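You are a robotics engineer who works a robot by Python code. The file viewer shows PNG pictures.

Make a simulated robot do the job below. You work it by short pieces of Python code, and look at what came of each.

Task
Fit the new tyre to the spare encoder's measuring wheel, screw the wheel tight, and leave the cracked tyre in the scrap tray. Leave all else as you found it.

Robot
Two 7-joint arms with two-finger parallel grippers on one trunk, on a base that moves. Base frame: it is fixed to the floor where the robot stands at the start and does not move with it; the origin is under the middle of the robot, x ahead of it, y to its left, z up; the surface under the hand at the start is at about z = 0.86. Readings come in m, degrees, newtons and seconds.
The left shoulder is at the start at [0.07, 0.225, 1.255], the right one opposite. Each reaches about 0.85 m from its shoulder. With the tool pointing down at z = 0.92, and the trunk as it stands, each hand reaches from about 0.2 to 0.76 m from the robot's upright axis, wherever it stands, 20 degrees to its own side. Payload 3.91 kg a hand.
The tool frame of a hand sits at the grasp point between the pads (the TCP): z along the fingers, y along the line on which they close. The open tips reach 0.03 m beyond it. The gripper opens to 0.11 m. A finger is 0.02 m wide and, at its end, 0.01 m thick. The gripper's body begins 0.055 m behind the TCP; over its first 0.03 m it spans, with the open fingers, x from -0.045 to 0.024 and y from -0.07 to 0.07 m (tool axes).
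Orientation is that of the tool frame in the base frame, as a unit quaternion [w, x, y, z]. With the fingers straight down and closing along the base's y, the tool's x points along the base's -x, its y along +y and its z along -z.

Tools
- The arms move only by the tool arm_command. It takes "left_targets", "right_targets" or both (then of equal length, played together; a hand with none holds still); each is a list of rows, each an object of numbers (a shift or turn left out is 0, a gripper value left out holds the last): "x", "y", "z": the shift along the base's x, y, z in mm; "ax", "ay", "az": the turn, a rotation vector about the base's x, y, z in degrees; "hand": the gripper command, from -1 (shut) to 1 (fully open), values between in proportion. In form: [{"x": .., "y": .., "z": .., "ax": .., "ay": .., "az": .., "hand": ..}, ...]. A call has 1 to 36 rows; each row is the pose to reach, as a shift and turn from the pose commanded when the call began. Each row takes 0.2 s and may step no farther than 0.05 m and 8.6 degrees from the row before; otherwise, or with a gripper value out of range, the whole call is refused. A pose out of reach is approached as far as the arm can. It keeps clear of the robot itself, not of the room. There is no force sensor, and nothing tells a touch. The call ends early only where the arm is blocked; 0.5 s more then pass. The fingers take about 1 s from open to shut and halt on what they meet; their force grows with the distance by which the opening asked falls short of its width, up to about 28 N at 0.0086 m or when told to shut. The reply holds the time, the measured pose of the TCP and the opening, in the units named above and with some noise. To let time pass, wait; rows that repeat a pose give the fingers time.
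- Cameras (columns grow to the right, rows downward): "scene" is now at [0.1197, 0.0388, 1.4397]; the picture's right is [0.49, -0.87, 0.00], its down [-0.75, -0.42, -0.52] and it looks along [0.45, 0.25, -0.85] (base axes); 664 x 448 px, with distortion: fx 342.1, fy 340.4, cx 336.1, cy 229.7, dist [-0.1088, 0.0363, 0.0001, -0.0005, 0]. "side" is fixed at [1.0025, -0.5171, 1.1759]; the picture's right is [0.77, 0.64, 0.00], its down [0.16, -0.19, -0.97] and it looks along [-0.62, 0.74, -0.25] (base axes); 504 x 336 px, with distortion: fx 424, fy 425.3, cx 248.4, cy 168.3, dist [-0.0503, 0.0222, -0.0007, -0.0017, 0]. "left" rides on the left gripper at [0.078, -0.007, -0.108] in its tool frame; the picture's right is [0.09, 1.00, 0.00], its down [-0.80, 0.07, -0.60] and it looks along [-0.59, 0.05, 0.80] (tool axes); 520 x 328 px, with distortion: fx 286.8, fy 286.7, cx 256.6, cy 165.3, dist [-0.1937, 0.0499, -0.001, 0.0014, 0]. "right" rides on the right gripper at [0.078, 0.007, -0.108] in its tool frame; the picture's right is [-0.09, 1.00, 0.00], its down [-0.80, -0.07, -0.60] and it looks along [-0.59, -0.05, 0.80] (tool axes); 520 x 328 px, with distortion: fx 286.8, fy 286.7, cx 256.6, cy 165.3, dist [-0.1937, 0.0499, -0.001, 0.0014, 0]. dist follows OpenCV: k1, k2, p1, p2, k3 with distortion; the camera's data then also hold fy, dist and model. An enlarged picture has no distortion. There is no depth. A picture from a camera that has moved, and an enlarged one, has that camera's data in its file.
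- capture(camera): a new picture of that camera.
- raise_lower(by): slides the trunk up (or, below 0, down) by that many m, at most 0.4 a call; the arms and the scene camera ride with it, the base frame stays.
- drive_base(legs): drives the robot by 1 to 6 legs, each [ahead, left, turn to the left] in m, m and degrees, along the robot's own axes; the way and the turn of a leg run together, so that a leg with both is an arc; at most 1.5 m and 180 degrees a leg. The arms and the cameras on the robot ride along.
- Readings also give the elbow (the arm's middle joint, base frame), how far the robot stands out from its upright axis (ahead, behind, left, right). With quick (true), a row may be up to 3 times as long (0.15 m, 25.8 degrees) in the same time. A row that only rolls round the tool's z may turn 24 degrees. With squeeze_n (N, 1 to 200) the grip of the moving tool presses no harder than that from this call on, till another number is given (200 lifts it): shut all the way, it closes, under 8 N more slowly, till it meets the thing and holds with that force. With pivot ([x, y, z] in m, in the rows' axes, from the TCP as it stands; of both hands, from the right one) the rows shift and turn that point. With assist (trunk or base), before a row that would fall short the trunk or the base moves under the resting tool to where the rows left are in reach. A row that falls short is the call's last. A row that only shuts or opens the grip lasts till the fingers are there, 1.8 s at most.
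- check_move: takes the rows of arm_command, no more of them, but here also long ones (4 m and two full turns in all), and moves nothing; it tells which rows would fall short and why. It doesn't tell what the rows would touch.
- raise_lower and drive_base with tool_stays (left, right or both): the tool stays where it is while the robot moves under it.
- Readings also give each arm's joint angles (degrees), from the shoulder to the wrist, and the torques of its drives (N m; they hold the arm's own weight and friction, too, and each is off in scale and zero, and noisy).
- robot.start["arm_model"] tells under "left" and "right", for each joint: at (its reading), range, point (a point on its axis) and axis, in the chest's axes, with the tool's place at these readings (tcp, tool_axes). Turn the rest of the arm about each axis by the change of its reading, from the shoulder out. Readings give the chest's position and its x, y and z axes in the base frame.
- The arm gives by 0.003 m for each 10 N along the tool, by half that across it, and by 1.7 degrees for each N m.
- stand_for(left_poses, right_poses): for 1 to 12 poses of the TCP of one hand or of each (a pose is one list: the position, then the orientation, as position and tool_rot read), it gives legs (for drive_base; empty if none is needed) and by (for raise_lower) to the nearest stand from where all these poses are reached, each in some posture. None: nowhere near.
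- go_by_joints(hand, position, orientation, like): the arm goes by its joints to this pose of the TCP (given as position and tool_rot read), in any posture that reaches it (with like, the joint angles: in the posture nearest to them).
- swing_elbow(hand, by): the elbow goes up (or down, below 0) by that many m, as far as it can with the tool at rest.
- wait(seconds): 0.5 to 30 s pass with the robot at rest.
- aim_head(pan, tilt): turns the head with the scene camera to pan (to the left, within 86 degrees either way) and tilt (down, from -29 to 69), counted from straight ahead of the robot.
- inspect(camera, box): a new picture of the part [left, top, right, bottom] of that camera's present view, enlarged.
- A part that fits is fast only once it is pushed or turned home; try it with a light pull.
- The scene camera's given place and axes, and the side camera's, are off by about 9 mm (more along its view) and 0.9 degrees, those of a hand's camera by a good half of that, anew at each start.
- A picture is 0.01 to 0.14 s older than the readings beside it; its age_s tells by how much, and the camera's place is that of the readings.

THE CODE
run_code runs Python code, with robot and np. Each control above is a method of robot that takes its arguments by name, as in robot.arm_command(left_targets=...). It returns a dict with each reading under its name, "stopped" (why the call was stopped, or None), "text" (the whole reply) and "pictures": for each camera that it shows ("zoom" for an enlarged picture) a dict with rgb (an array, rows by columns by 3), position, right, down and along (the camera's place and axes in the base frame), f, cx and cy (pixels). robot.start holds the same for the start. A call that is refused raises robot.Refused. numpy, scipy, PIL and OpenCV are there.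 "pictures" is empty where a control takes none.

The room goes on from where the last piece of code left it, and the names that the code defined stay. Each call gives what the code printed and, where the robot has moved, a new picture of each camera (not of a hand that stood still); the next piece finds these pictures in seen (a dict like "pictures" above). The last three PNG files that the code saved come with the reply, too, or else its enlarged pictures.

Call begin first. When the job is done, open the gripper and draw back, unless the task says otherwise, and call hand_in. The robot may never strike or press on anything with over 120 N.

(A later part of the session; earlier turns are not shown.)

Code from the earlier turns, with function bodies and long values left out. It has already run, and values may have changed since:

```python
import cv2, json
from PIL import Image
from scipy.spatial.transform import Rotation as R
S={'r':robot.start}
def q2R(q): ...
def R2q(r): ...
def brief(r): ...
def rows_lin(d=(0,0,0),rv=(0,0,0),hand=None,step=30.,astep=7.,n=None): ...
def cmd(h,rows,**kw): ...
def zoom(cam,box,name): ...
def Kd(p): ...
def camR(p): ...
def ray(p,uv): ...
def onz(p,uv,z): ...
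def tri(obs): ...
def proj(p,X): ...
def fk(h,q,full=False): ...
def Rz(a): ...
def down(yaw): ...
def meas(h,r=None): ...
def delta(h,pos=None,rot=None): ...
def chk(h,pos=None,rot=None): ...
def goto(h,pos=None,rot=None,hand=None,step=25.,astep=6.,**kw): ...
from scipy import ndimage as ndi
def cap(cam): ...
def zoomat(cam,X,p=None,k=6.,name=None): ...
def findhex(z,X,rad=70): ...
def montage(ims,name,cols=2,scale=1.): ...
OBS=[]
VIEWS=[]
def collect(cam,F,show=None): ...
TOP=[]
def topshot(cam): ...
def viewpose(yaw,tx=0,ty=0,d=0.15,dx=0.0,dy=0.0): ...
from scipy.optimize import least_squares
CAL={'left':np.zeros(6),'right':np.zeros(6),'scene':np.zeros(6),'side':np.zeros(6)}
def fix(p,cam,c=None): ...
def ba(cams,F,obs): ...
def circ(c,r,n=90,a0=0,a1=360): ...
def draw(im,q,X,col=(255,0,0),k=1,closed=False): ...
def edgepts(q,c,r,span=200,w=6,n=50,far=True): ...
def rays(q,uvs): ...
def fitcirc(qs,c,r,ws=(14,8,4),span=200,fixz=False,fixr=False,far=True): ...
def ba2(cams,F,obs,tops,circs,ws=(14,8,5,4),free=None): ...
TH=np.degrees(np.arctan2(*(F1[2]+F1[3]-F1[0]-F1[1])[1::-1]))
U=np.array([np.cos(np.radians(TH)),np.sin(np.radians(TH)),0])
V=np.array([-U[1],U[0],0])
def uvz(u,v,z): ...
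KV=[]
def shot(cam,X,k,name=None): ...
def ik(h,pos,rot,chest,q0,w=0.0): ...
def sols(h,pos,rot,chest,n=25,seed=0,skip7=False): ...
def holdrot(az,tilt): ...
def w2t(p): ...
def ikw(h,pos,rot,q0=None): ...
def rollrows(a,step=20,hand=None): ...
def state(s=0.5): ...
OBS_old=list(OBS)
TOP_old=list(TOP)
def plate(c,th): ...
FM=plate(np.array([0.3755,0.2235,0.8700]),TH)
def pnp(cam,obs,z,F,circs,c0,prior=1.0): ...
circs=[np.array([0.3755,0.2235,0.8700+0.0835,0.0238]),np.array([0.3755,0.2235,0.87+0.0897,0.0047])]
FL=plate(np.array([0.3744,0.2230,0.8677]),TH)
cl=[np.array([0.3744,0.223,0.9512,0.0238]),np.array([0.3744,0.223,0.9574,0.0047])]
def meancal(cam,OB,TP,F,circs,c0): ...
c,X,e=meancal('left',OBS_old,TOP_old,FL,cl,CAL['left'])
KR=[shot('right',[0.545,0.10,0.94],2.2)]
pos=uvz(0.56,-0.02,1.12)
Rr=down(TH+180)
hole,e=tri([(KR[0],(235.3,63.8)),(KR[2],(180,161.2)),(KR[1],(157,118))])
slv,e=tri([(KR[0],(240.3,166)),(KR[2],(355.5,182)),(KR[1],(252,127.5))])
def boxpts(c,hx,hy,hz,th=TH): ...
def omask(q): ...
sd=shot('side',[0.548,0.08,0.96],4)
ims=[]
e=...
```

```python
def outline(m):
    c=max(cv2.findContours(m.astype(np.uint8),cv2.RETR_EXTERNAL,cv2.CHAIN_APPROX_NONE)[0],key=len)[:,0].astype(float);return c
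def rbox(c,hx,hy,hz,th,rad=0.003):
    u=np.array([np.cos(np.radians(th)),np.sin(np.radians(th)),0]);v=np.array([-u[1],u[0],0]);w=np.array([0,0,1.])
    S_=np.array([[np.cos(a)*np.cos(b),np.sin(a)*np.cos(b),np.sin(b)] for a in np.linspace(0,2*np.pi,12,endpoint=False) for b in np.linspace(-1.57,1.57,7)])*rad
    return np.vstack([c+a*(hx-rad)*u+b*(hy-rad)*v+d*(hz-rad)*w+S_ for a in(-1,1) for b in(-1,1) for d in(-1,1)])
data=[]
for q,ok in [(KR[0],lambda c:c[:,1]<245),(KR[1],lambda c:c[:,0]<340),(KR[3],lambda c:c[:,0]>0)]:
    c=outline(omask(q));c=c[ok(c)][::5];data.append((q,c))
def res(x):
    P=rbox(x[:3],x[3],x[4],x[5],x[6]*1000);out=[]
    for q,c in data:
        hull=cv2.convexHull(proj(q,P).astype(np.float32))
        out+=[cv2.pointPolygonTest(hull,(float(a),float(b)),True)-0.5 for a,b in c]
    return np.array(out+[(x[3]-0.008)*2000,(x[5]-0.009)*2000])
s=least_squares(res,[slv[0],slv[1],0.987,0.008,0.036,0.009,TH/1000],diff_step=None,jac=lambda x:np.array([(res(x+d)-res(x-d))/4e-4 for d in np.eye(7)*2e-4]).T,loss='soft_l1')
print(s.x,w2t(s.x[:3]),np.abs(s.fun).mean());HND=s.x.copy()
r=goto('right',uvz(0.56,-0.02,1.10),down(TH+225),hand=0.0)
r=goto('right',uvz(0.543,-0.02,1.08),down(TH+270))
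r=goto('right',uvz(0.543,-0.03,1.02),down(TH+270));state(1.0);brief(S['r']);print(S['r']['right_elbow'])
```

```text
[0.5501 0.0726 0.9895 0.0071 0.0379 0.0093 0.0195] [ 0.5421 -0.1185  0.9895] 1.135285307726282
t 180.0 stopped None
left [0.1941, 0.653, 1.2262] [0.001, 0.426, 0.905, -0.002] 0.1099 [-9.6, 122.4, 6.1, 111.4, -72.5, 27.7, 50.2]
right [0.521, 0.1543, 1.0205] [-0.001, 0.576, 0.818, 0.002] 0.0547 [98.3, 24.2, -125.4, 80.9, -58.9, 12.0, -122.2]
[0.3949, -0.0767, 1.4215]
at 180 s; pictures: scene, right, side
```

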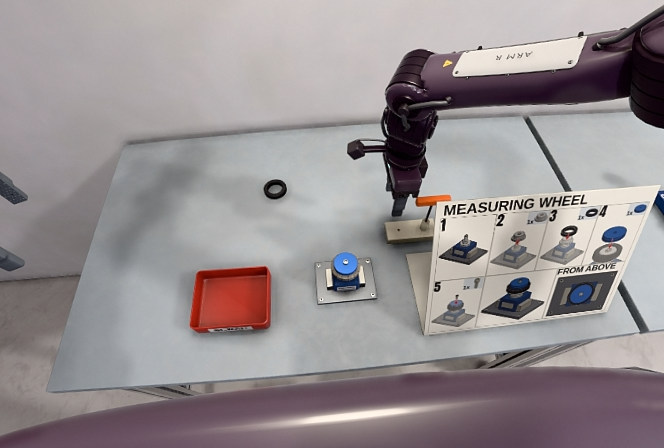

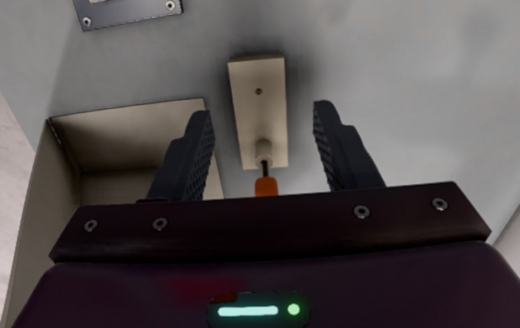

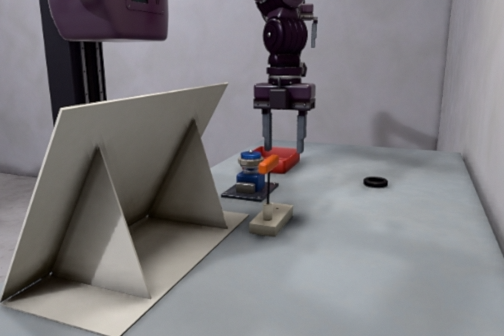

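```python
r=goto('right',uvz(0.5425,-0.05,0.985),down(TH+270),step=15)
r=goto('right',uvz(0.5425,-0.118,0.976),down(TH+270),step=10);state(1.0);brief(S['r']);print(w2t(meas('right')[0]),S['r']['right_elbow'])
q=shot('right',slv,3)
im=q['rgb'].copy();draw(im,q,circ(slv,0.009),(0,255,0));Image.fromarray(im).save('a.png')
shot('side',[0.548,0.08,1.03],2.2,'b.png');
```

```text
t 184.0 stopped None
left [0.1943, 0.6527, 1.2263] [0.001, 0.426, 0.905, -0.002] 0.1099 [-8.9, 122.9, 6.4, 111.1, -73.2, 28.7, 49.9]
right [0.5527, 0.071, 0.9742] [0.0, 0.575, 0.818, 0.001] 0.0547 [94.2, 33.2, -127.7, 77.5, -55.6, 10.5, -133.7]
[ 0.544  -0.1209  0.9742] [0.3917, -0.1223, 1.3949]
at 184 s; pictures: scene, right, side, a.png, b.png
```

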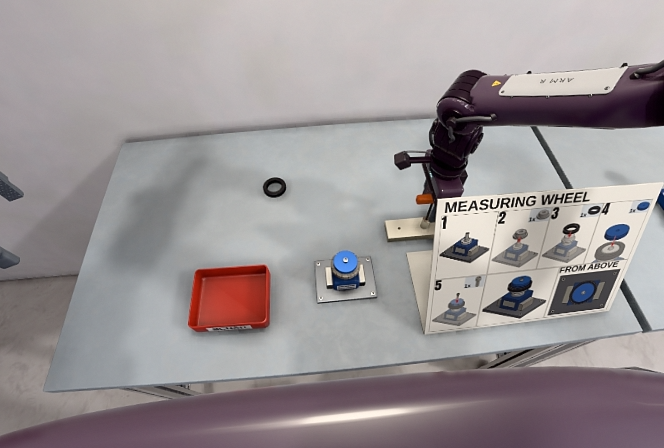

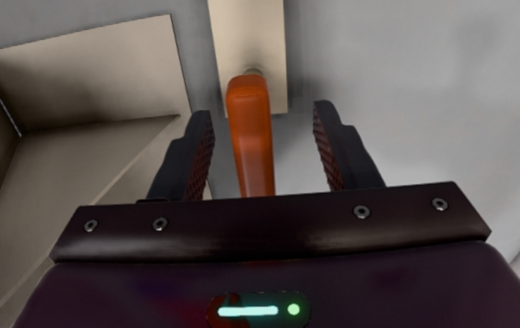

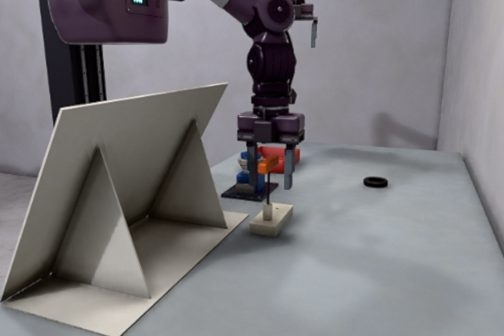

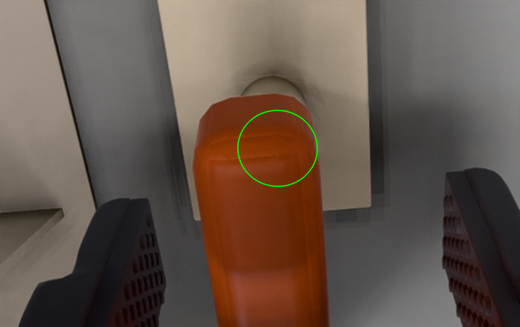

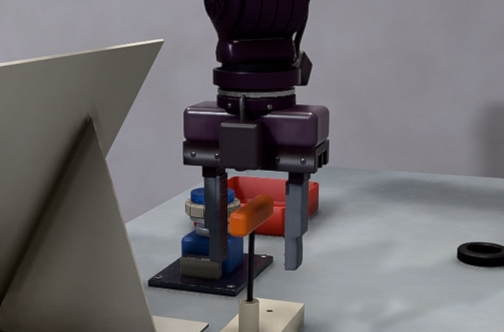

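```python
def settle(h,pos,rot=None,tol=0.45,n=4,gain=1.0,wait=0.5):
    for i in range(n):
        d,rv=delta(h,pos,rot)
        if np.linalg.norm(d)<tol and np.linalg.norm(rv)<0.3: break
        cmd(h,rows_lin(d*gain,rv*gain,n=2));state(wait)
    return delta(h,pos,rot)
RC={'left':None,'right':None}
# nominal camera mount in the tool frame, from stored views
for h in ('left','right'):
    Rs=[];ts=[]
    for cam,p,r in VIEWS:
        if cam!=h: continue
        pt,qt=meas(h,r);Rs.append(qt.inv()*R.from_matrix(camR(p)));ts.append(qt.inv().apply(p['position']-pt))
    RC[h]=(R.concatenate(Rs).mean(),np.mean(ts,0));print(h,RC[h][0].as_matrix().T,RC[h][1],np.std(ts,0))
def intool(q,h):
    # the same (corrected) picture, with the camera's place given in the tool frame
    Rm,t=RC[h];p=dict(q);M=Rm.as_matrix();p['position']=t;p['right'],p['down'],p['along']=M.T
    return fix(p,h)
def toolpose(q,h):
    # tool pose in the world that goes with a corrected picture
    t=intool(q,h);Rw=camR(q)@camR(t).T
    return q['position']-Rw@t['position'],R.from_matrix(Rw)
print(settle('right',uvz(0.5415,-0.1183,0.975),down(TH+270)))
q=shot('right',slv+[0,0,0.02],2.2);qt=intool(q,'right')
im=q['rgb'].copy()
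w=S['r']['right_gripper_width']/2
for sgn in(-1,1): draw(im,qt,np.array([[0.01,sgn*w,-0.03],[0.01,sgn*w,0.03],[-0.01,sgn*w,0.03],[-0.01,sgn*w,-0.03]]),(0,255,0))
hull=cv2.convexHull(proj(q,rbox(HND[:3],*HND[3:6],HND[6]*1000)).astype(np.float32))
cv2.polylines(im,[hull.astype(np.int32)],True,(0,255,255),1)
Image.fromarray(cv2.resize(im,None,fx=2,fy=2)).save('a.png')
```

```text
left [[ 0.0883  0.9961 -0.0011]
 [-0.8014  0.0704 -0.594 ]
 [-0.5916  0.0533  0.8045]] [ 0.078  -0.0079 -0.1087] [0.0009 0.0008 0.0007]
right [[-0.0879  0.9961 -0.0001]
 [-0.8007 -0.0707 -0.5949]
 [-0.5926 -0.0522  0.8038]] [ 0.0781  0.0068 -0.109 ] [0.0013 0.001  0.0008]
(array([-0.3061, -1.0803,  0.2   ]), array([-0.    , -0.    ,  0.0614]))
at 189 s; pictures: scene, side, a.png
```

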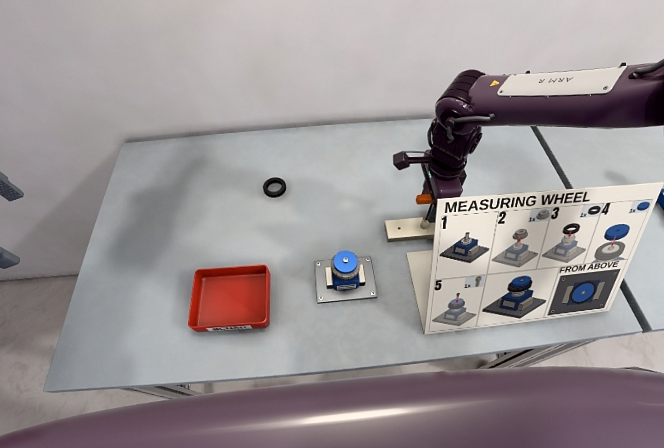

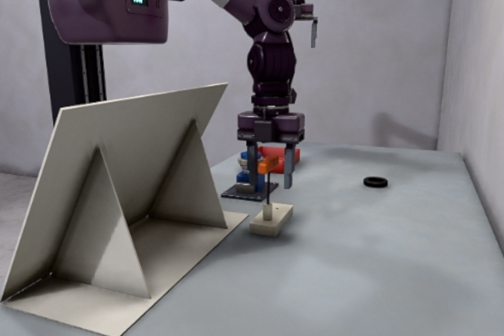

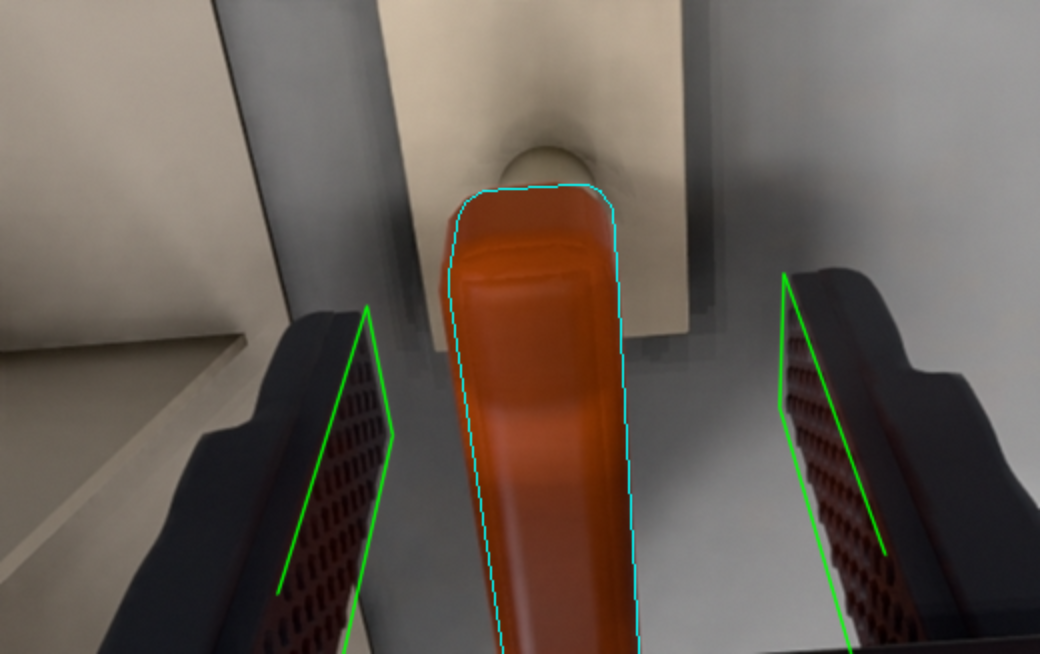

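```python
vs=sorted(set(o[1] for o in OBS))
circs=[np.array([0.3761,0.2236,0.9533,0.0238]),np.array([0.3761,0.2236,0.9595,0.0047])];FM=plate(np.array([0.3761,0.2236,0.8698]),TH)
for v,(c,z) in zip(vs,TOP):
    cam,p,r=VIEWS[v];pt,qt=meas('right',r)
    x,f=pnp('right',[o for o in OBS if o[1]==v],z,FM,circs,CAL['right'])
    q=fix(z,'right',x);Xc=camR(q).T@(circs[1][:3]-q['position'])
    t=intool(z,'right');Xt=t['position']+camR(t)@Xc
    print(v,(qt.inv().apply(p['position']-pt)*1000).round(1),np.degrees((RC['right'][0].inv()*qt.inv()*R.from_matrix(camR(p))).as_rotvec()).round(2),'zoom-cap',((z['position']-p['position'])*1000).round(1),'head by reading',((pt+qt.apply(Xt)-circs[1][:3])*1000).round(1))
```

```text
26 [  78.6    4.7 -108.7] [-0.1   0.03 -0.09] zoom-cap [0. 0. 0.] head by reading [ 0.2 -0.9 -1.1]
27 [  77.2    8.  -109.1] [ 0.   -0.04  0.02] zoom-cap [0. 0. 0.] head by reading [ 0.4 -1.4 -0.1]
28 [  75.9    6.7 -110.2] [ 0.04  0.03 -0.05] zoom-cap [0. 0. 0.] head by reading [-0.5 -0.7  1. ]
29 [  77.8    5.6 -109.1] [-0.1  -0.09  0.22] zoom-cap [0. 0. 0.] head by reading [-0.6 -0.8  0.6]
30 [  78.9    6.2 -109.5] [-0.05 -0.19 -0.11] zoom-cap [0. 0. 0.] head by reading [ 0.  -1.6 -0.4]
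31 [  79.8    7.1 -108.5] [-0.06 -0.12  0.11] zoom-cap [0. 0. 0.] head by reading [-1.1 -1.   0.5]
32 [  78.2    7.5 -108.7] [0.06 0.07 0.07] zoom-cap [0. 0. 0.] head by reading [-0.3 -0.6 -0.1]
33 [  78.5    7.2 -109.8] [-0.03 -0.06  0.05] zoom-cap [0. 0. 0.] head by reading [-0.8 -0.4 -0.7]
34 [  78.     7.4 -108.8] [-0.09 -0.05 -0.11] zoom-cap [0. 0. 0.] head by reading [ 0.5 -1.  -0.4]
35 [  79.3    6.4 -108.3] [-0.01  0.1  -0.05] zoom-cap [0. 0. 0.] head by reading [-0.  -0.8 -0.1]
36 [  78.3    6.6 -109. ] [-0.02  0.08 -0.07] zoom-cap [0. 0. 0.] head by reading [-0.1 -0.1 -0.1]
at 189 s; pictures: none, as the robot has not moved
```

```python
vs=sorted(set(o[1] for o in OBS_old))
print(len(vs),len(TOP_old))
for v,(c,z) in list(zip(vs,TOP_old))[-8:]:
    cam,p,r=VIEWS[v];pt,qt=meas('right',r)
    ob=[o for o in OBS_old if o[1]==v]
    x,f=pnp('right',ob,z,FM,circs,CAL['right'])
    q=fix(z,'right',x);tp,tr_=toolpose(q,'right')
    print(v,'true',(tp*1000).round(1),'tip',((tp+tr_.apply([0,0,0.095]))*1000).round(1),'read',(pt*1000).round(1),'tip',((pt+qt.apply([0,0,0.095]))*1000).round(1),np.abs(f).max().round(2))
```

```text
26 26
18 true [ 378.8  225.7 1056.1] tip [378.3 225.3 961.1] read [ 378.2  224.6 1056.7] tip [377.5 224.1 961.7] 0.01
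19 true [ 378.2  225.9 1055.8] tip [377.8 225.5 960.8] read [ 376.9  224.6 1055.9] tip [376.3 224.1 960.9] 0.04
20 true [ 378.7  224.8 1056.7] tip [378.5 225.1 961.7] read [ 377.4  223.9 1057. ] tip [377.4 223.9 962. ] 0.04
21 true [ 377.9  224.4 1055.4] tip [378.6 224.9 960.4] read [ 377.1  223.4 1055.5] tip [377.7 223.5 960.5] 0.04
22 true [ 378.9  226.1 1055.3] tip [379.1 225.6 960.3] read [ 378.8  224.  1056. ] tip [379.  223.4 961. ] 0.03
23 true [ 378.2  225.3 1056.3] tip [378.2 224.8 961.3] read [ 376.4  223.6 1056.8] tip [376.2 223.1 961.8] 0.05
24 true [ 377.7  224.3 1056.2] tip [377.8 224.4 961.2] read [ 377.7  223.  1057.3] tip [377.7 223.  962.3] 0.03
25 true [ 377.4  224.5 1055.8] tip [377.  224.4 960.8] read [ 376.2  224.  1055.1] tip [375.7 223.9 960.1] 0.04
at 189 s; pictures: none, as the robot has not moved
```

```python
def handlefit():
    q=shot('right',slv+[0,0,0.02],2.2);qt=intool(q,'right')
    h=cv2.cvtColor(q['rgb'],cv2.COLOR_RGB2HSV); m=((h[...,0]<16)|(h[...,0]>175))&(h[...,1]>110)&(h[...,2]>50)
    m=ndi.binary_opening(m,iterations=2);lab,n=ndi.label(m);m=lab==(np.argmax(ndi.sum(m,lab,range(1,n+1)))+1)
    c=outline(m);c=c[c[:,1]<230][::4]
    def res(x):
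        P=rbox(np.array([x[0],x[1],-0.0145]),x[2],0.0379,0.0093,90+x[3]*1000)
        hull=cv2.convexHull(proj(qt,P).astype(np.float32))
        return np.array([cv2.pointPolygonTest(hull,(float(a),float(b)),True)-0.5 for a,b in c])
    s=least_squares(res,[0,0,0.0073,0],jac=lambda x:np.array([(res(x+d)-res(x-d))/2e-4 for d in np.eye(4)*1e-4]).T,loss='soft_l1')
    return s.x*1000,np.abs(s.fun).mean(),q
x,e,q=handlefit();print(x,e)
d=meas('right')[1].apply([x[0],x[1],0]);print(d)
if np.linalg.norm(d)<4:
    cmd('right',rows_lin(d,n=2));state(0.5)
    x,e,q=handlefit();print(x,e)
brief(S['r'])
```

```text
[-0.1696 -2.1366  7.569  -0.1924] 0.7797377439946875
[-1.953 -0.883  0.   ]
[-0.1809 -0.2316  7.5659 -0.2076] 0.7505769086400151
t 190.0 stopped None
left [0.1943, 0.6527, 1.2263] [0.001, 0.426, 0.905, -0.002] 0.1099 [-8.9, 122.9, 6.4, 111.1, -73.2, 28.7, 49.9]
right [0.5485, 0.0717, 0.9753] [0.0, 0.575, 0.818, 0.0] 0.0547 [94.3, 33.3, -127.5, 78.2, -55.8, 10.2, -133.2]
at 190 s; pictures: scene, side, 516_zoom.png, 520_zoom.png
```

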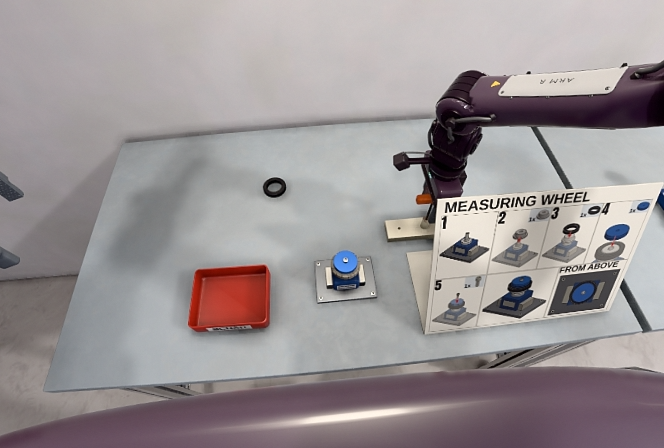

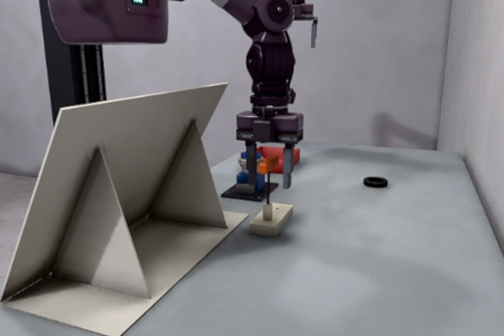

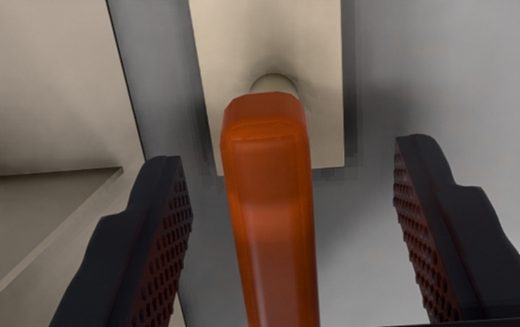

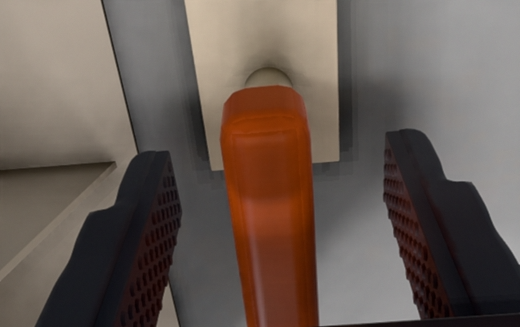

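```python
def mv(h,d=(0,0,0),rv=(0,0,0),hand=None,n=None,step=25.,wait=0.5,**kw):
    r=cmd(h,rows_lin(d,rv,hand,step=step,n=n),**kw)
    if wait: r2=state(wait)
    return r
def grip(h,v,**kw):
    r=cmd(h,[dict(hand=v)],**kw);r=state(0.5);return r[h+'_gripper_width']
mv('right',-1.2*U,n=1)
print(grip('right',-0.6));print(grip('right',-1))
KEYPOSE=meas('right');brief(S['r']);print(S['r']['right_joint torques'])
KEYPIC=shot('right',slv+[0,0,0.0],3,'a.png')
mv('right',(0,0,15),n=4);brief(S['r']);print(S['r']['right_joint torques'])
shot('side',[0.548,0.08,0.93],4,'b.png');
```

```text
0.0214
0.0152
t 194.5 stopped None
left [0.1944, 0.6507, 1.2266] [0.001, 0.426, 0.905, -0.002] 0.1099 [-9.1, 123.0, 6.5, 111.0, -73.2, 28.8, 49.9]
right [0.5471, 0.0715, 0.9746] [0.002, 0.575, 0.818, -0.002] 0.0152 [94.3, 33.1, -127.5, 78.3, -56.0, 9.9, -133.0]
[17.71, -0.25, 7.61, -2.22, 0.76, -0.4, -0.03]
t 196.2 stopped None
left [0.1946, 0.6509, 1.2266] [0.001, 0.426, 0.905, -0.002] 0.1099 [-8.9, 122.9, 6.4, 111.1, -73.2, 28.7, 49.9]
right [0.5474, 0.0708, 0.9902] [0.002, 0.575, 0.818, 0.001] 0.0152 [96.3, 34.4, -127.0, 80.4, -57.4, 10.1, -132.8]
[18.19, 0.45, 7.53, -2.16, 0.26, -0.34, -0.03]
at 196 s; pictures: scene, right, side, a.png, b.png
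```

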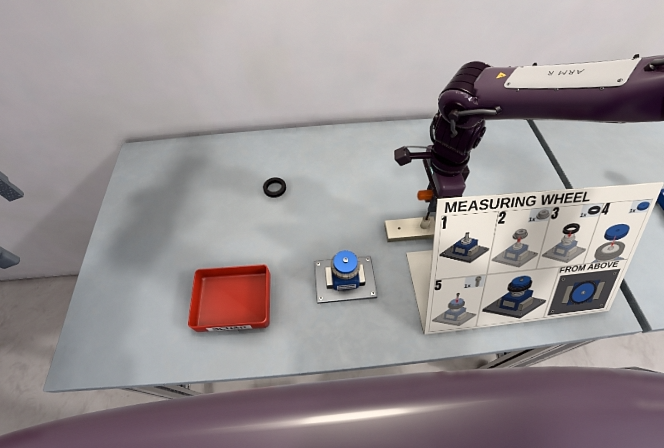

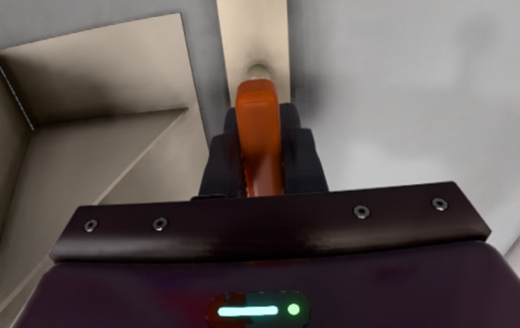

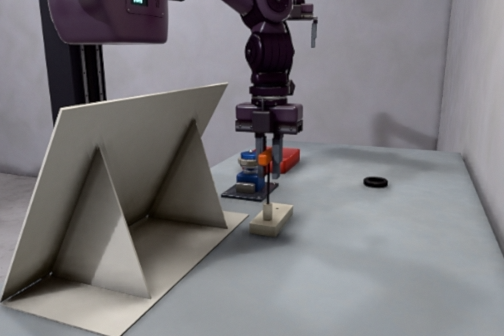

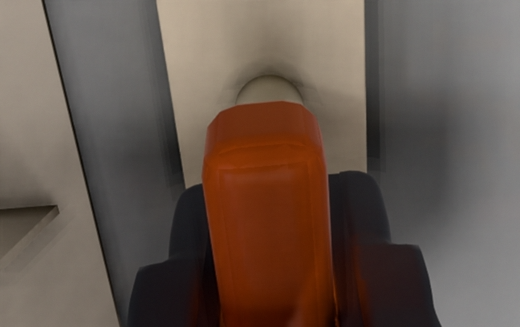

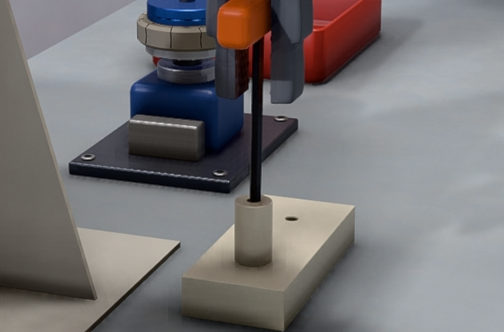

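```python
mv('right',(0,0,45),n=8);brief(S['r'])
SD1=shot('side',[0.548,0.075,0.925],6,'b.png')
KEYPIC2=shot('right',slv+[0,0,0.0],5,'a.png')
```

```text
t 198.6 stopped None
left [0.1948, 0.6509, 1.2265] [0.001, 0.426, 0.905, -0.002] 0.1099 [-8.9, 122.9, 6.4, 111.1, -73.2, 28.7, 49.9]
right [0.5484, 0.0745, 1.033] [0.002, 0.575, 0.818, 0.0] 0.0152 [101.5, 36.0, -125.6, 83.9, -62.1, 11.8, -132.1]
at 199 s; pictures: scene, right, side, b.png, a.png
```

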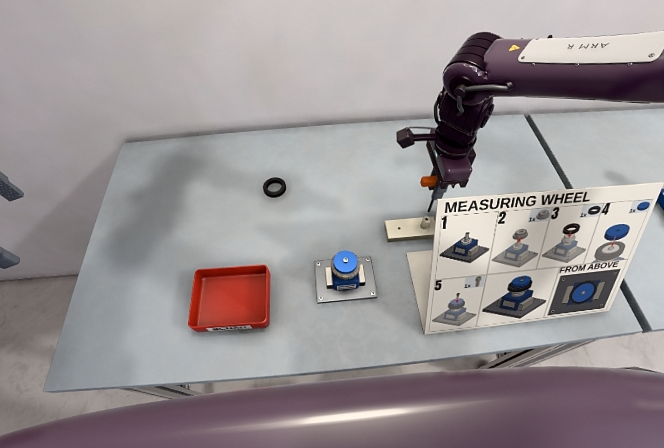

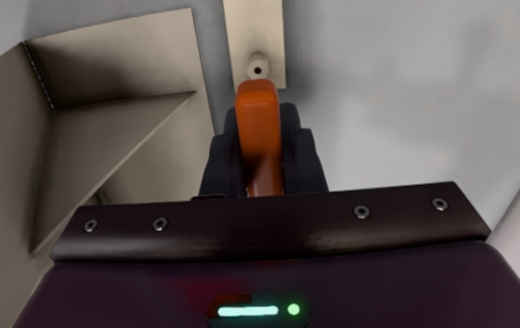

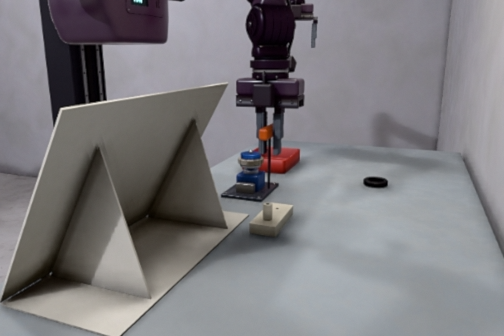

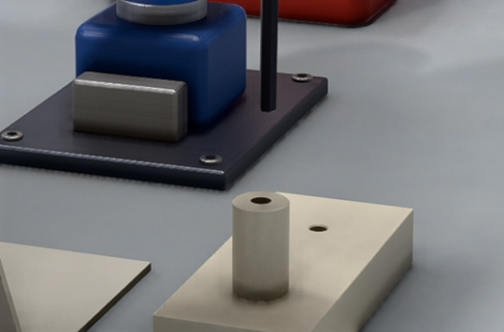

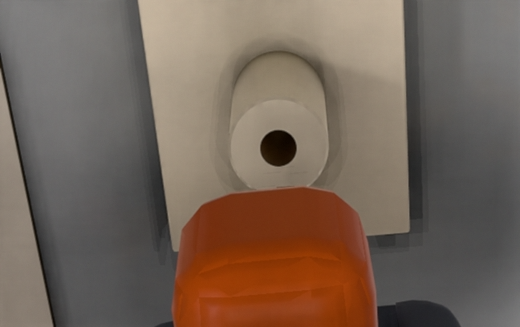

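```python
mv('right',100*V+np.array([0,0,5]),step=15,wait=0)
mv('right',(0,0,80),step=20);brief(S['r'])
AX=np.array([0.3756,0.2226]);A3=np.array([*AX,0])
for az,tilt in [(TH-90,20),(TH-75,20),(TH-60,20),(TH-75,10)]:
    Rr=holdrot(az,tilt);pos=A3+[0,0,0.937]
    for m,q,el in ikw('left',pos,Rr)[:2]: print(az-TH,tilt,round(m),q.round(0),el.round(2))
    print(' back',[ (round(m),q.round(0)) for m,q,el in ikw('left',pos-Rr.apply([0,0,0.12])+[0,0,0.1],Rr)[:1]])
```

```text
t 202.8 stopped None
left [0.1954, 0.6512, 1.2267] [0.001, 0.426, 0.905, -0.002] 0.1099 [-9.2, 122.7, 6.3, 111.3, -72.9, 28.2, 50.1]
right [0.5113, 0.1689, 1.1179] [0.003, 0.575, 0.818, -0.001] 0.0152 [107.3, 26.1, -117.3, 86.3, -71.5, 16.3, -120.9]
-90.0 20 24 [  42.   33.  -85.   78.  -21.   28. -148.] [ 0.24  0.37 -0.19]
-90.0 20 20 [  65.   28. -127.   78.   19.   29. -119.] [ 0.31  0.35 -0.13]
 back [(38, array([  61.,   61.,  -93.,  105.,  -19.,   34., -134.]))]
-75.0 20 34 [  40.   37.  -91.   87.   -1.   15. -138.] [ 0.23  0.39 -0.19]
-75.0 20 20 [  62.   31. -127.   86.   26.   11. -117.] [ 0.3   0.36 -0.13]
 back [(26, array([  10.,   60.,  -40.,  118.,  -29.,   13., -141.]))]
-60.0 20 25 [  21.   36.  -73.   93.    2.    2. -147.] [ 0.16  0.39 -0.23]
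-60.0 20 22 [  17.   35.  -68.   93.   -1.    2. -150.] [ 0.15  0.38 -0.24]
 back [(16, array([ -19.,   48.,  -20.,  128.,  -26.,   -5., -149.]))]
-75.0 10 41 [  43.   34. -102.   80.   18.   26. -131.] [ 0.24  0.38 -0.19]
-75.0 10 18 [  22.   33.  -67.   81.  -13.   26. -154.] [ 0.17  0.37 -0.24]
 back [(33, array([  61.,   64., -113.,  111.,   16.,   26., -128.]))]
at 203 s; pictures: scene, right, side
```

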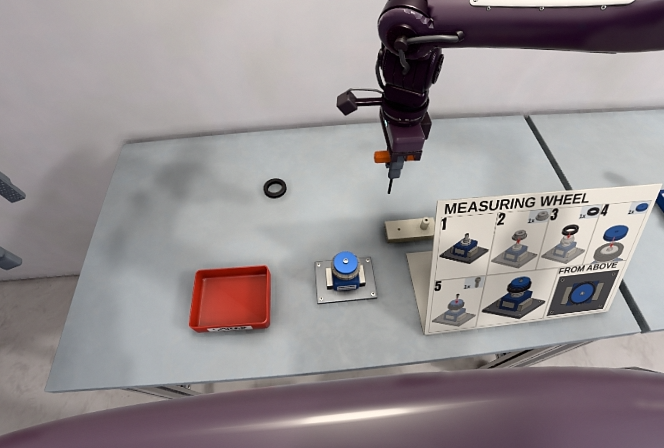

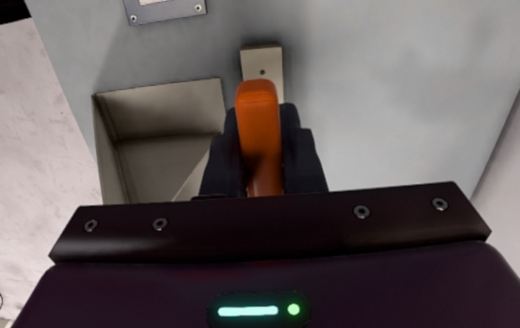

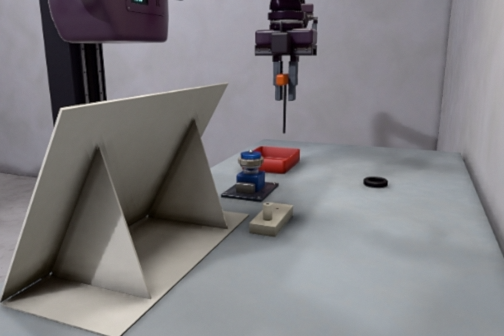

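```python
RH=holdrot(TH-90,20)
pos=uvz(0.45,0.27,1.15)
ss=ikw('left',pos,RH)
for m,q,el in ss[:4]: print(round(m),q.round(0),el.round(2))
try:
    r=robot.go_by_joints(hand='left',position=list(pos),orientation=R2q(RH),like=[60,75,-90,115,-20,30,-135]);S['r']=r;brief(r);print(r['left_elbow'])
except robot.Refused as e: print(e)
```

```text
35 [  88.   71. -112.  107.  -16.   46. -126.] [ 0.18  0.5  -0.01]
32 [  43.   68.  -56.  104.  -44.   42. -140.] [ 0.16  0.5  -0.08]
27 [  32.   63.  -39.  103.  -56.   38. -145.] [ 0.16  0.48 -0.12]
4 [ -62.  124.   20.  106.   22.   46. -106.] [0.23 0.47 0.07]
t 206.8 stopped None
left [0.3316, 0.4064, 1.1506] [0.331, 0.669, -0.472, 0.47] 0.1099 [64.4, 72.1, -83.1, 106.8, -30.0, 44.4, -132.7]
right [0.5119, 0.1687, 1.1193] [0.003, 0.575, 0.818, -0.001] 0.0154 [107.4, 26.1, -117.2, 86.3, -71.6, 16.4, -120.9]
[-0.0527, 0.6562, 1.3453]
at 207 s; pictures: scene, left, side
```

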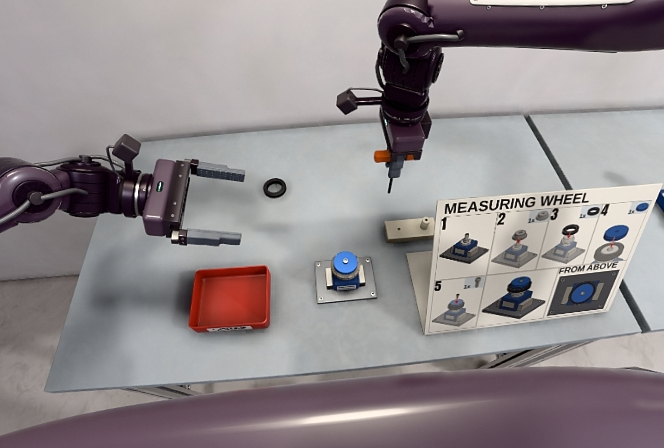

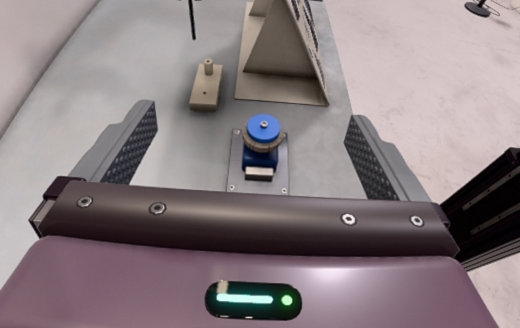

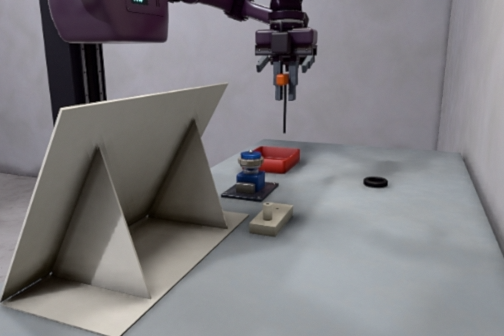

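```python
EU,EV=w2t([*AX,0])[:2];print(EU,EV)
RH10=holdrot(TH-90,10)
pos=uvz(EU,EV+0.075,0.975);print(chk('left',pos,RH10))
goto('left',uvz(EU,EV+0.10,1.05),RH10);goto('left',pos,RH10,step=15);state(1.0);brief(S['r'])
def truepic(h,X,k,name=None):
    # enlarged picture whose place is taken from the TCP reading and the calibrated mount
    z=zoomat(h,X,None,k,name);pt,qt=meas(h);t=intool(z,h);q=dict(z)
    q['position']=pt+qt.apply(t['position']);M=qt.as_matrix()@camR(t);q['right'],q['down'],q['along']=M.T
    return q
LS=truepic('left',[*AX,0.935],2.6)
Image.fromarray(cv2.resize(LS['rgb'],None,fx=2,fy=2,interpolation=cv2.INTER_CUBIC)).save('a.png')
SD=shot('side',[*AX,0.925],9);print(SD['f'])
Image.fromarray(cv2.resize(SD['rgb'],None,fx=2,fy=2,interpolation=cv2.INTER_CUBIC)).save('b.png')
```

```text
0.42887239647263564 0.08182045920073028
every row is in reach
t 211.0 stopped None
left [0.3518, 0.2959, 0.9772] [0.369, 0.628, -0.438, 0.526] 0.1099 [44.4, 45.7, -89.6, 84.2, -9.8, 43.7, -142.7]
right [0.5121, 0.1683, 1.1191] [0.002, 0.575, 0.818, 0.0] 0.0154 [107.4, 26.1, -117.2, 86.3, -71.6, 16.3, -120.9]
3812.5
at 211 s; pictures: scene, left, side, a.png, b.png
```

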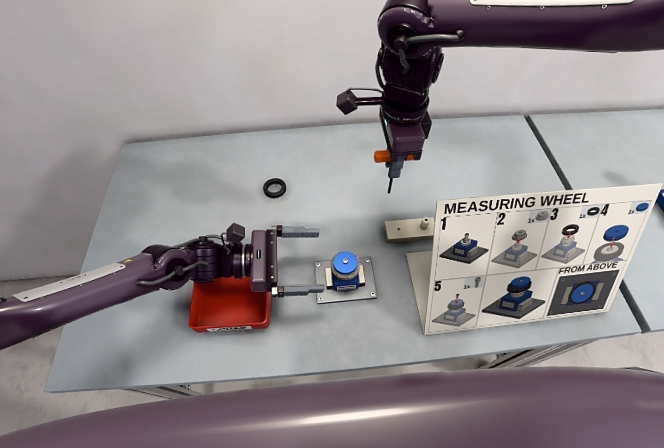

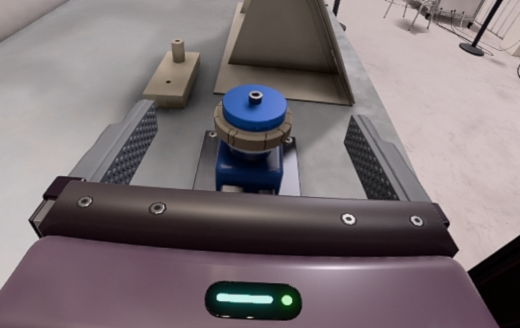

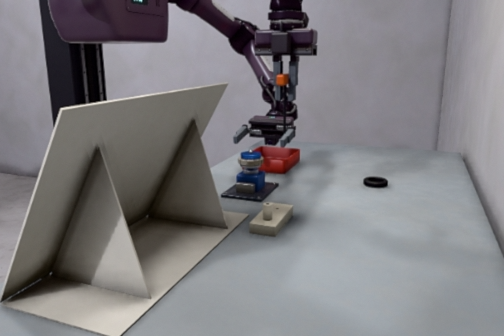

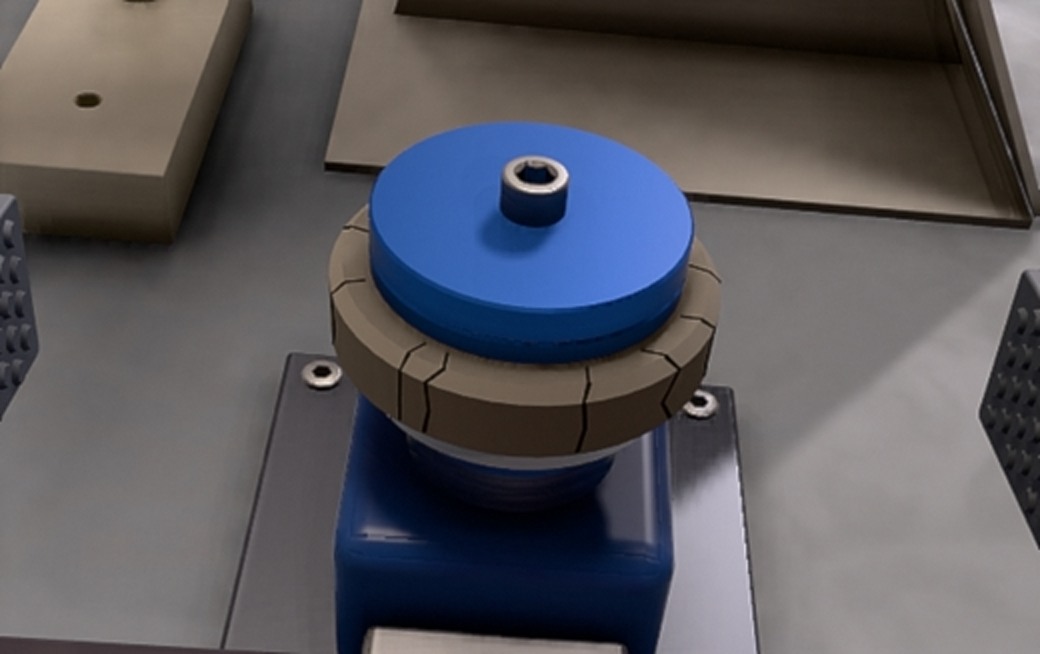

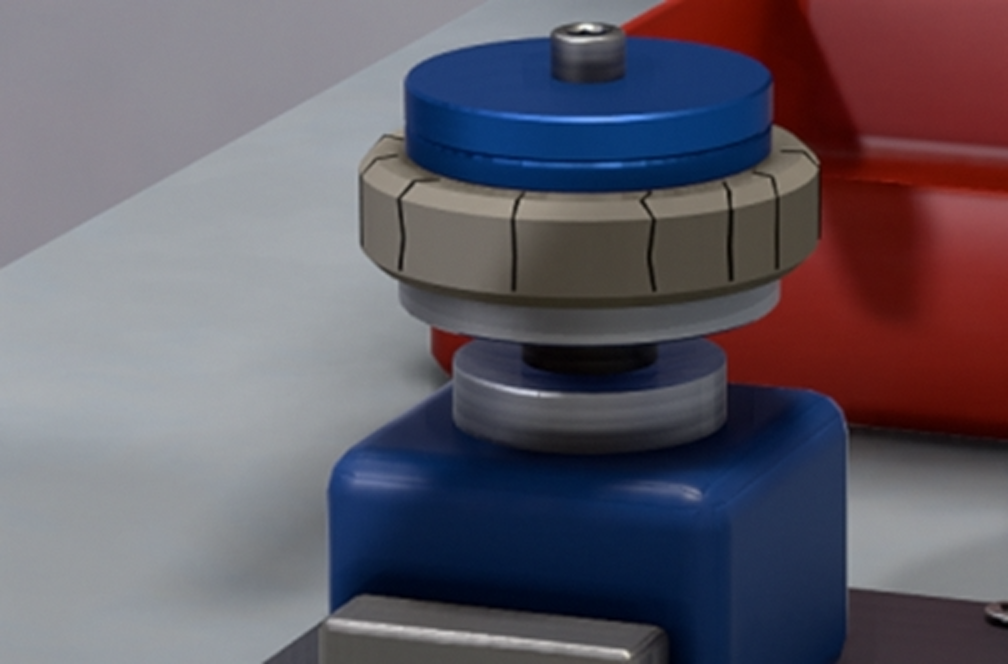

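```python
robot.aim_head(pan=-5,tilt=62)
goto('right',[AX[0],AX[1],1.10],down(TH+270),step=20)
goto('right',[AX[0],AX[1],0.9595+0.093+0.015],down(TH+270),step=8);state(1.0);brief(S['r'])
HEAD=np.array([*AX,0.9595])
def three(X=None,k=(6,9,9),name='a.png'):
    X=HEAD+[0,0,0.005] if X is None else X
    P=[truepic('left',X,k[0]),shot('scene',X,k[1]),shot('side',X,k[2])]
    if name: montage([p['rgb'] for p in P],name,cols=2)
    return P
P=three()
```

```text
t 216.5 stopped None
left [0.3505, 0.2966, 0.9769] [0.37, 0.628, -0.439, 0.525] 0.1099 [44.3, 45.6, -89.7, 83.9, -9.8, 43.8, -142.7]
right [0.3773, 0.2249, 1.0665] [-0.001, 0.572, 0.82, 0.001] 0.0154 [102.3, 18.1, -115.5, 103.0, -66.1, 6.4, -96.9]
at 217 s; pictures: scene, right, side, a.png
```

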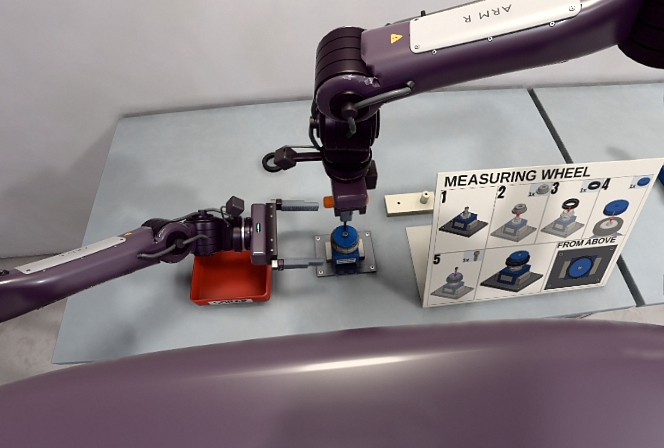

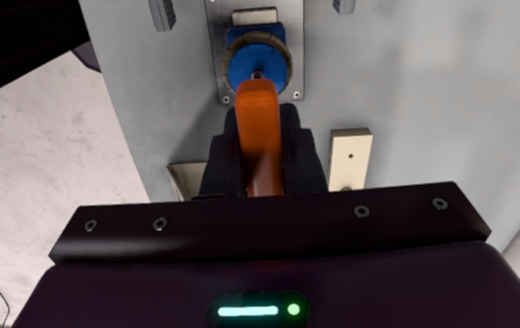

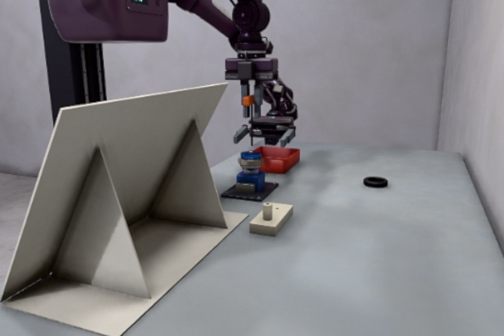

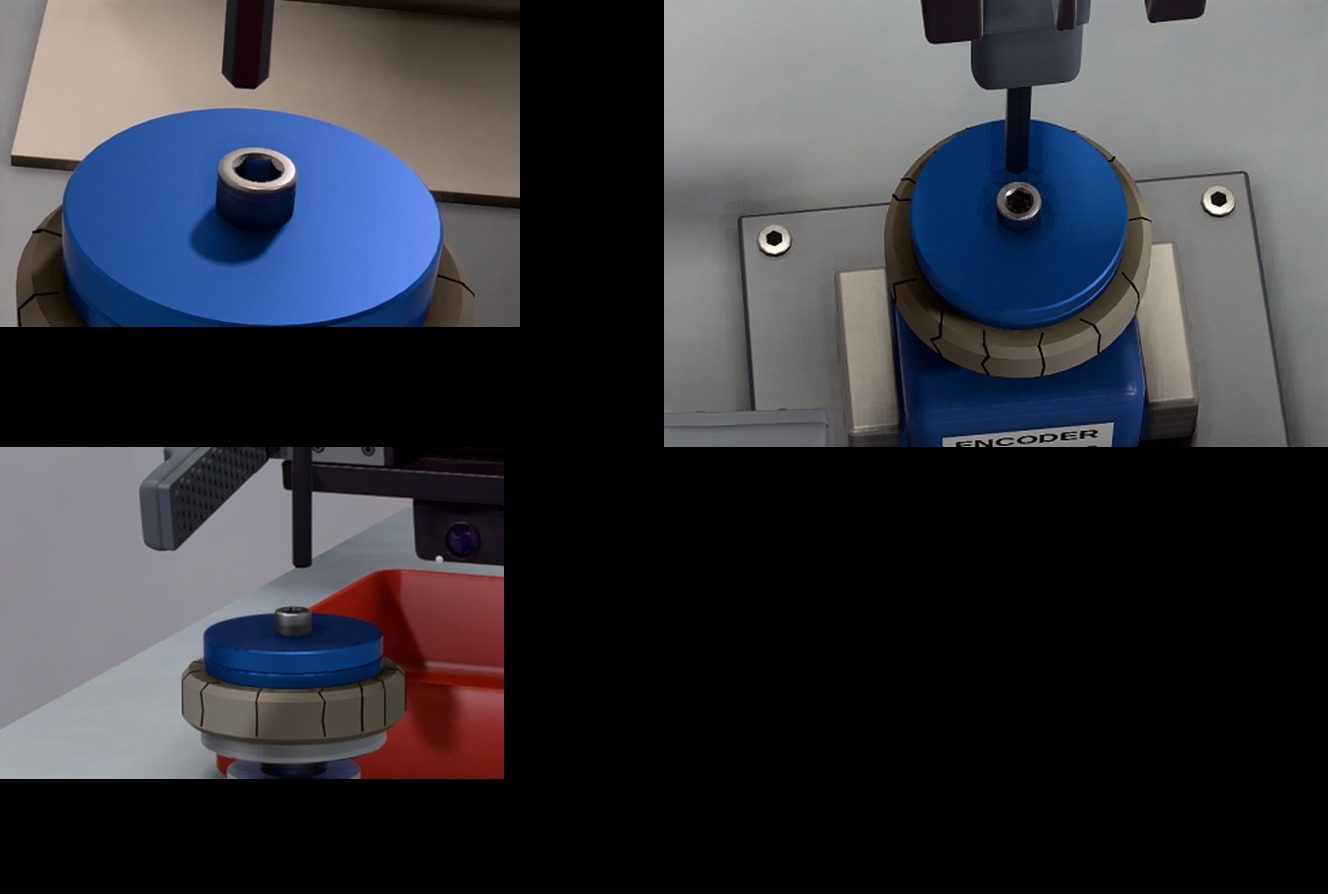

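```python
def anchor(q,X,uv):
    o,v=ray(q,uv);d=np.array(X)-o;p=dict(q);p['position']=o+(d-v*np.dot(d,v));return p
def bluemask(q):
    im=q['rgb'].astype(int);return (im[...,2]>im[...,0]+25)&(im[...,2]>im[...,1]+8)&(im[...,2]>1.6*im[...,0])
def covanchor(q,cz=0.9533,cr=0.0238,uv0=None):
    # shift the camera across its view so that the cover's top edge fits
    c=np.array([*AX,cz])
    if uv0 is not None: q=anchor(q,HEAD,uv0)
    for ws in ((12,6,3),):
        x,m=fitcirc([q],c,cr,ws=ws,fixz=True,fixr=False,span=220)
    return anchor(q,c,proj(q,x[:3])[0]),x,m
Pa=[anchor(p,HEAD,uv) for p,uv in zip(P,[(257,169),(355,202),(293,164)])]
T,e=tri(list(zip(Pa,[(246,80),(352.5,166),(302,119)])));print((T-HEAD)*1000,w2t(T-HEAD)*1000,e)
pt,qt=meas('right');print('tip in tool',qt.inv().apply(T-pt)*1000)
ims=[]
for q in Pa:
    im=q['rgb'].copy();draw(im,q,circ([*AX,0.9533],0.0238),(0,255,0));draw(im,q,circ(HEAD,0.0049));draw(im,q,circ([*AX,0.9415],0.030),(255,255,0));ims.append(im)
montage(ims,'a.png')
# socket seen from above, rectified
def rect(q,c,half=0.008,n=320):
    g=np.linspace(-half,half,n);X,Y=np.meshgrid(g,-g)
    W=np.c_[c[0]+X.ravel(),c[1]+Y.ravel(),np.full(n*n,c[2])]
    uv=proj(q,W).reshape(n,n,2).astype(np.float32)
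    return cv2.remap(q['rgb'],uv[...,0],uv[...,1],cv2.INTER_CUBIC)
def hexpts(c,r,a): 
    t=np.radians(a+60*np.arange(7));return np.c_[c[0]+r*np.cos(t),c[1]+r*np.sin(t),np.full(7,c[2])]
ims=[]
for q in [Pa[0],Pa[1],fix(TOP[7][1],'right'),fix(TOP_old[5][1],'left')]:
    im=rect(q,HEAD,0.008);ims.append(im)
montage(ims,'b.png',cols=4)
```

```text
[ 2.0378  1.3938 12.2966] [ 2.39    0.619  12.2966] [0.12, 0.16, 0.08]
tip in tool [-1.2308 -0.043  94.7003]
at 217 s; pictures: a.png, b.png
```

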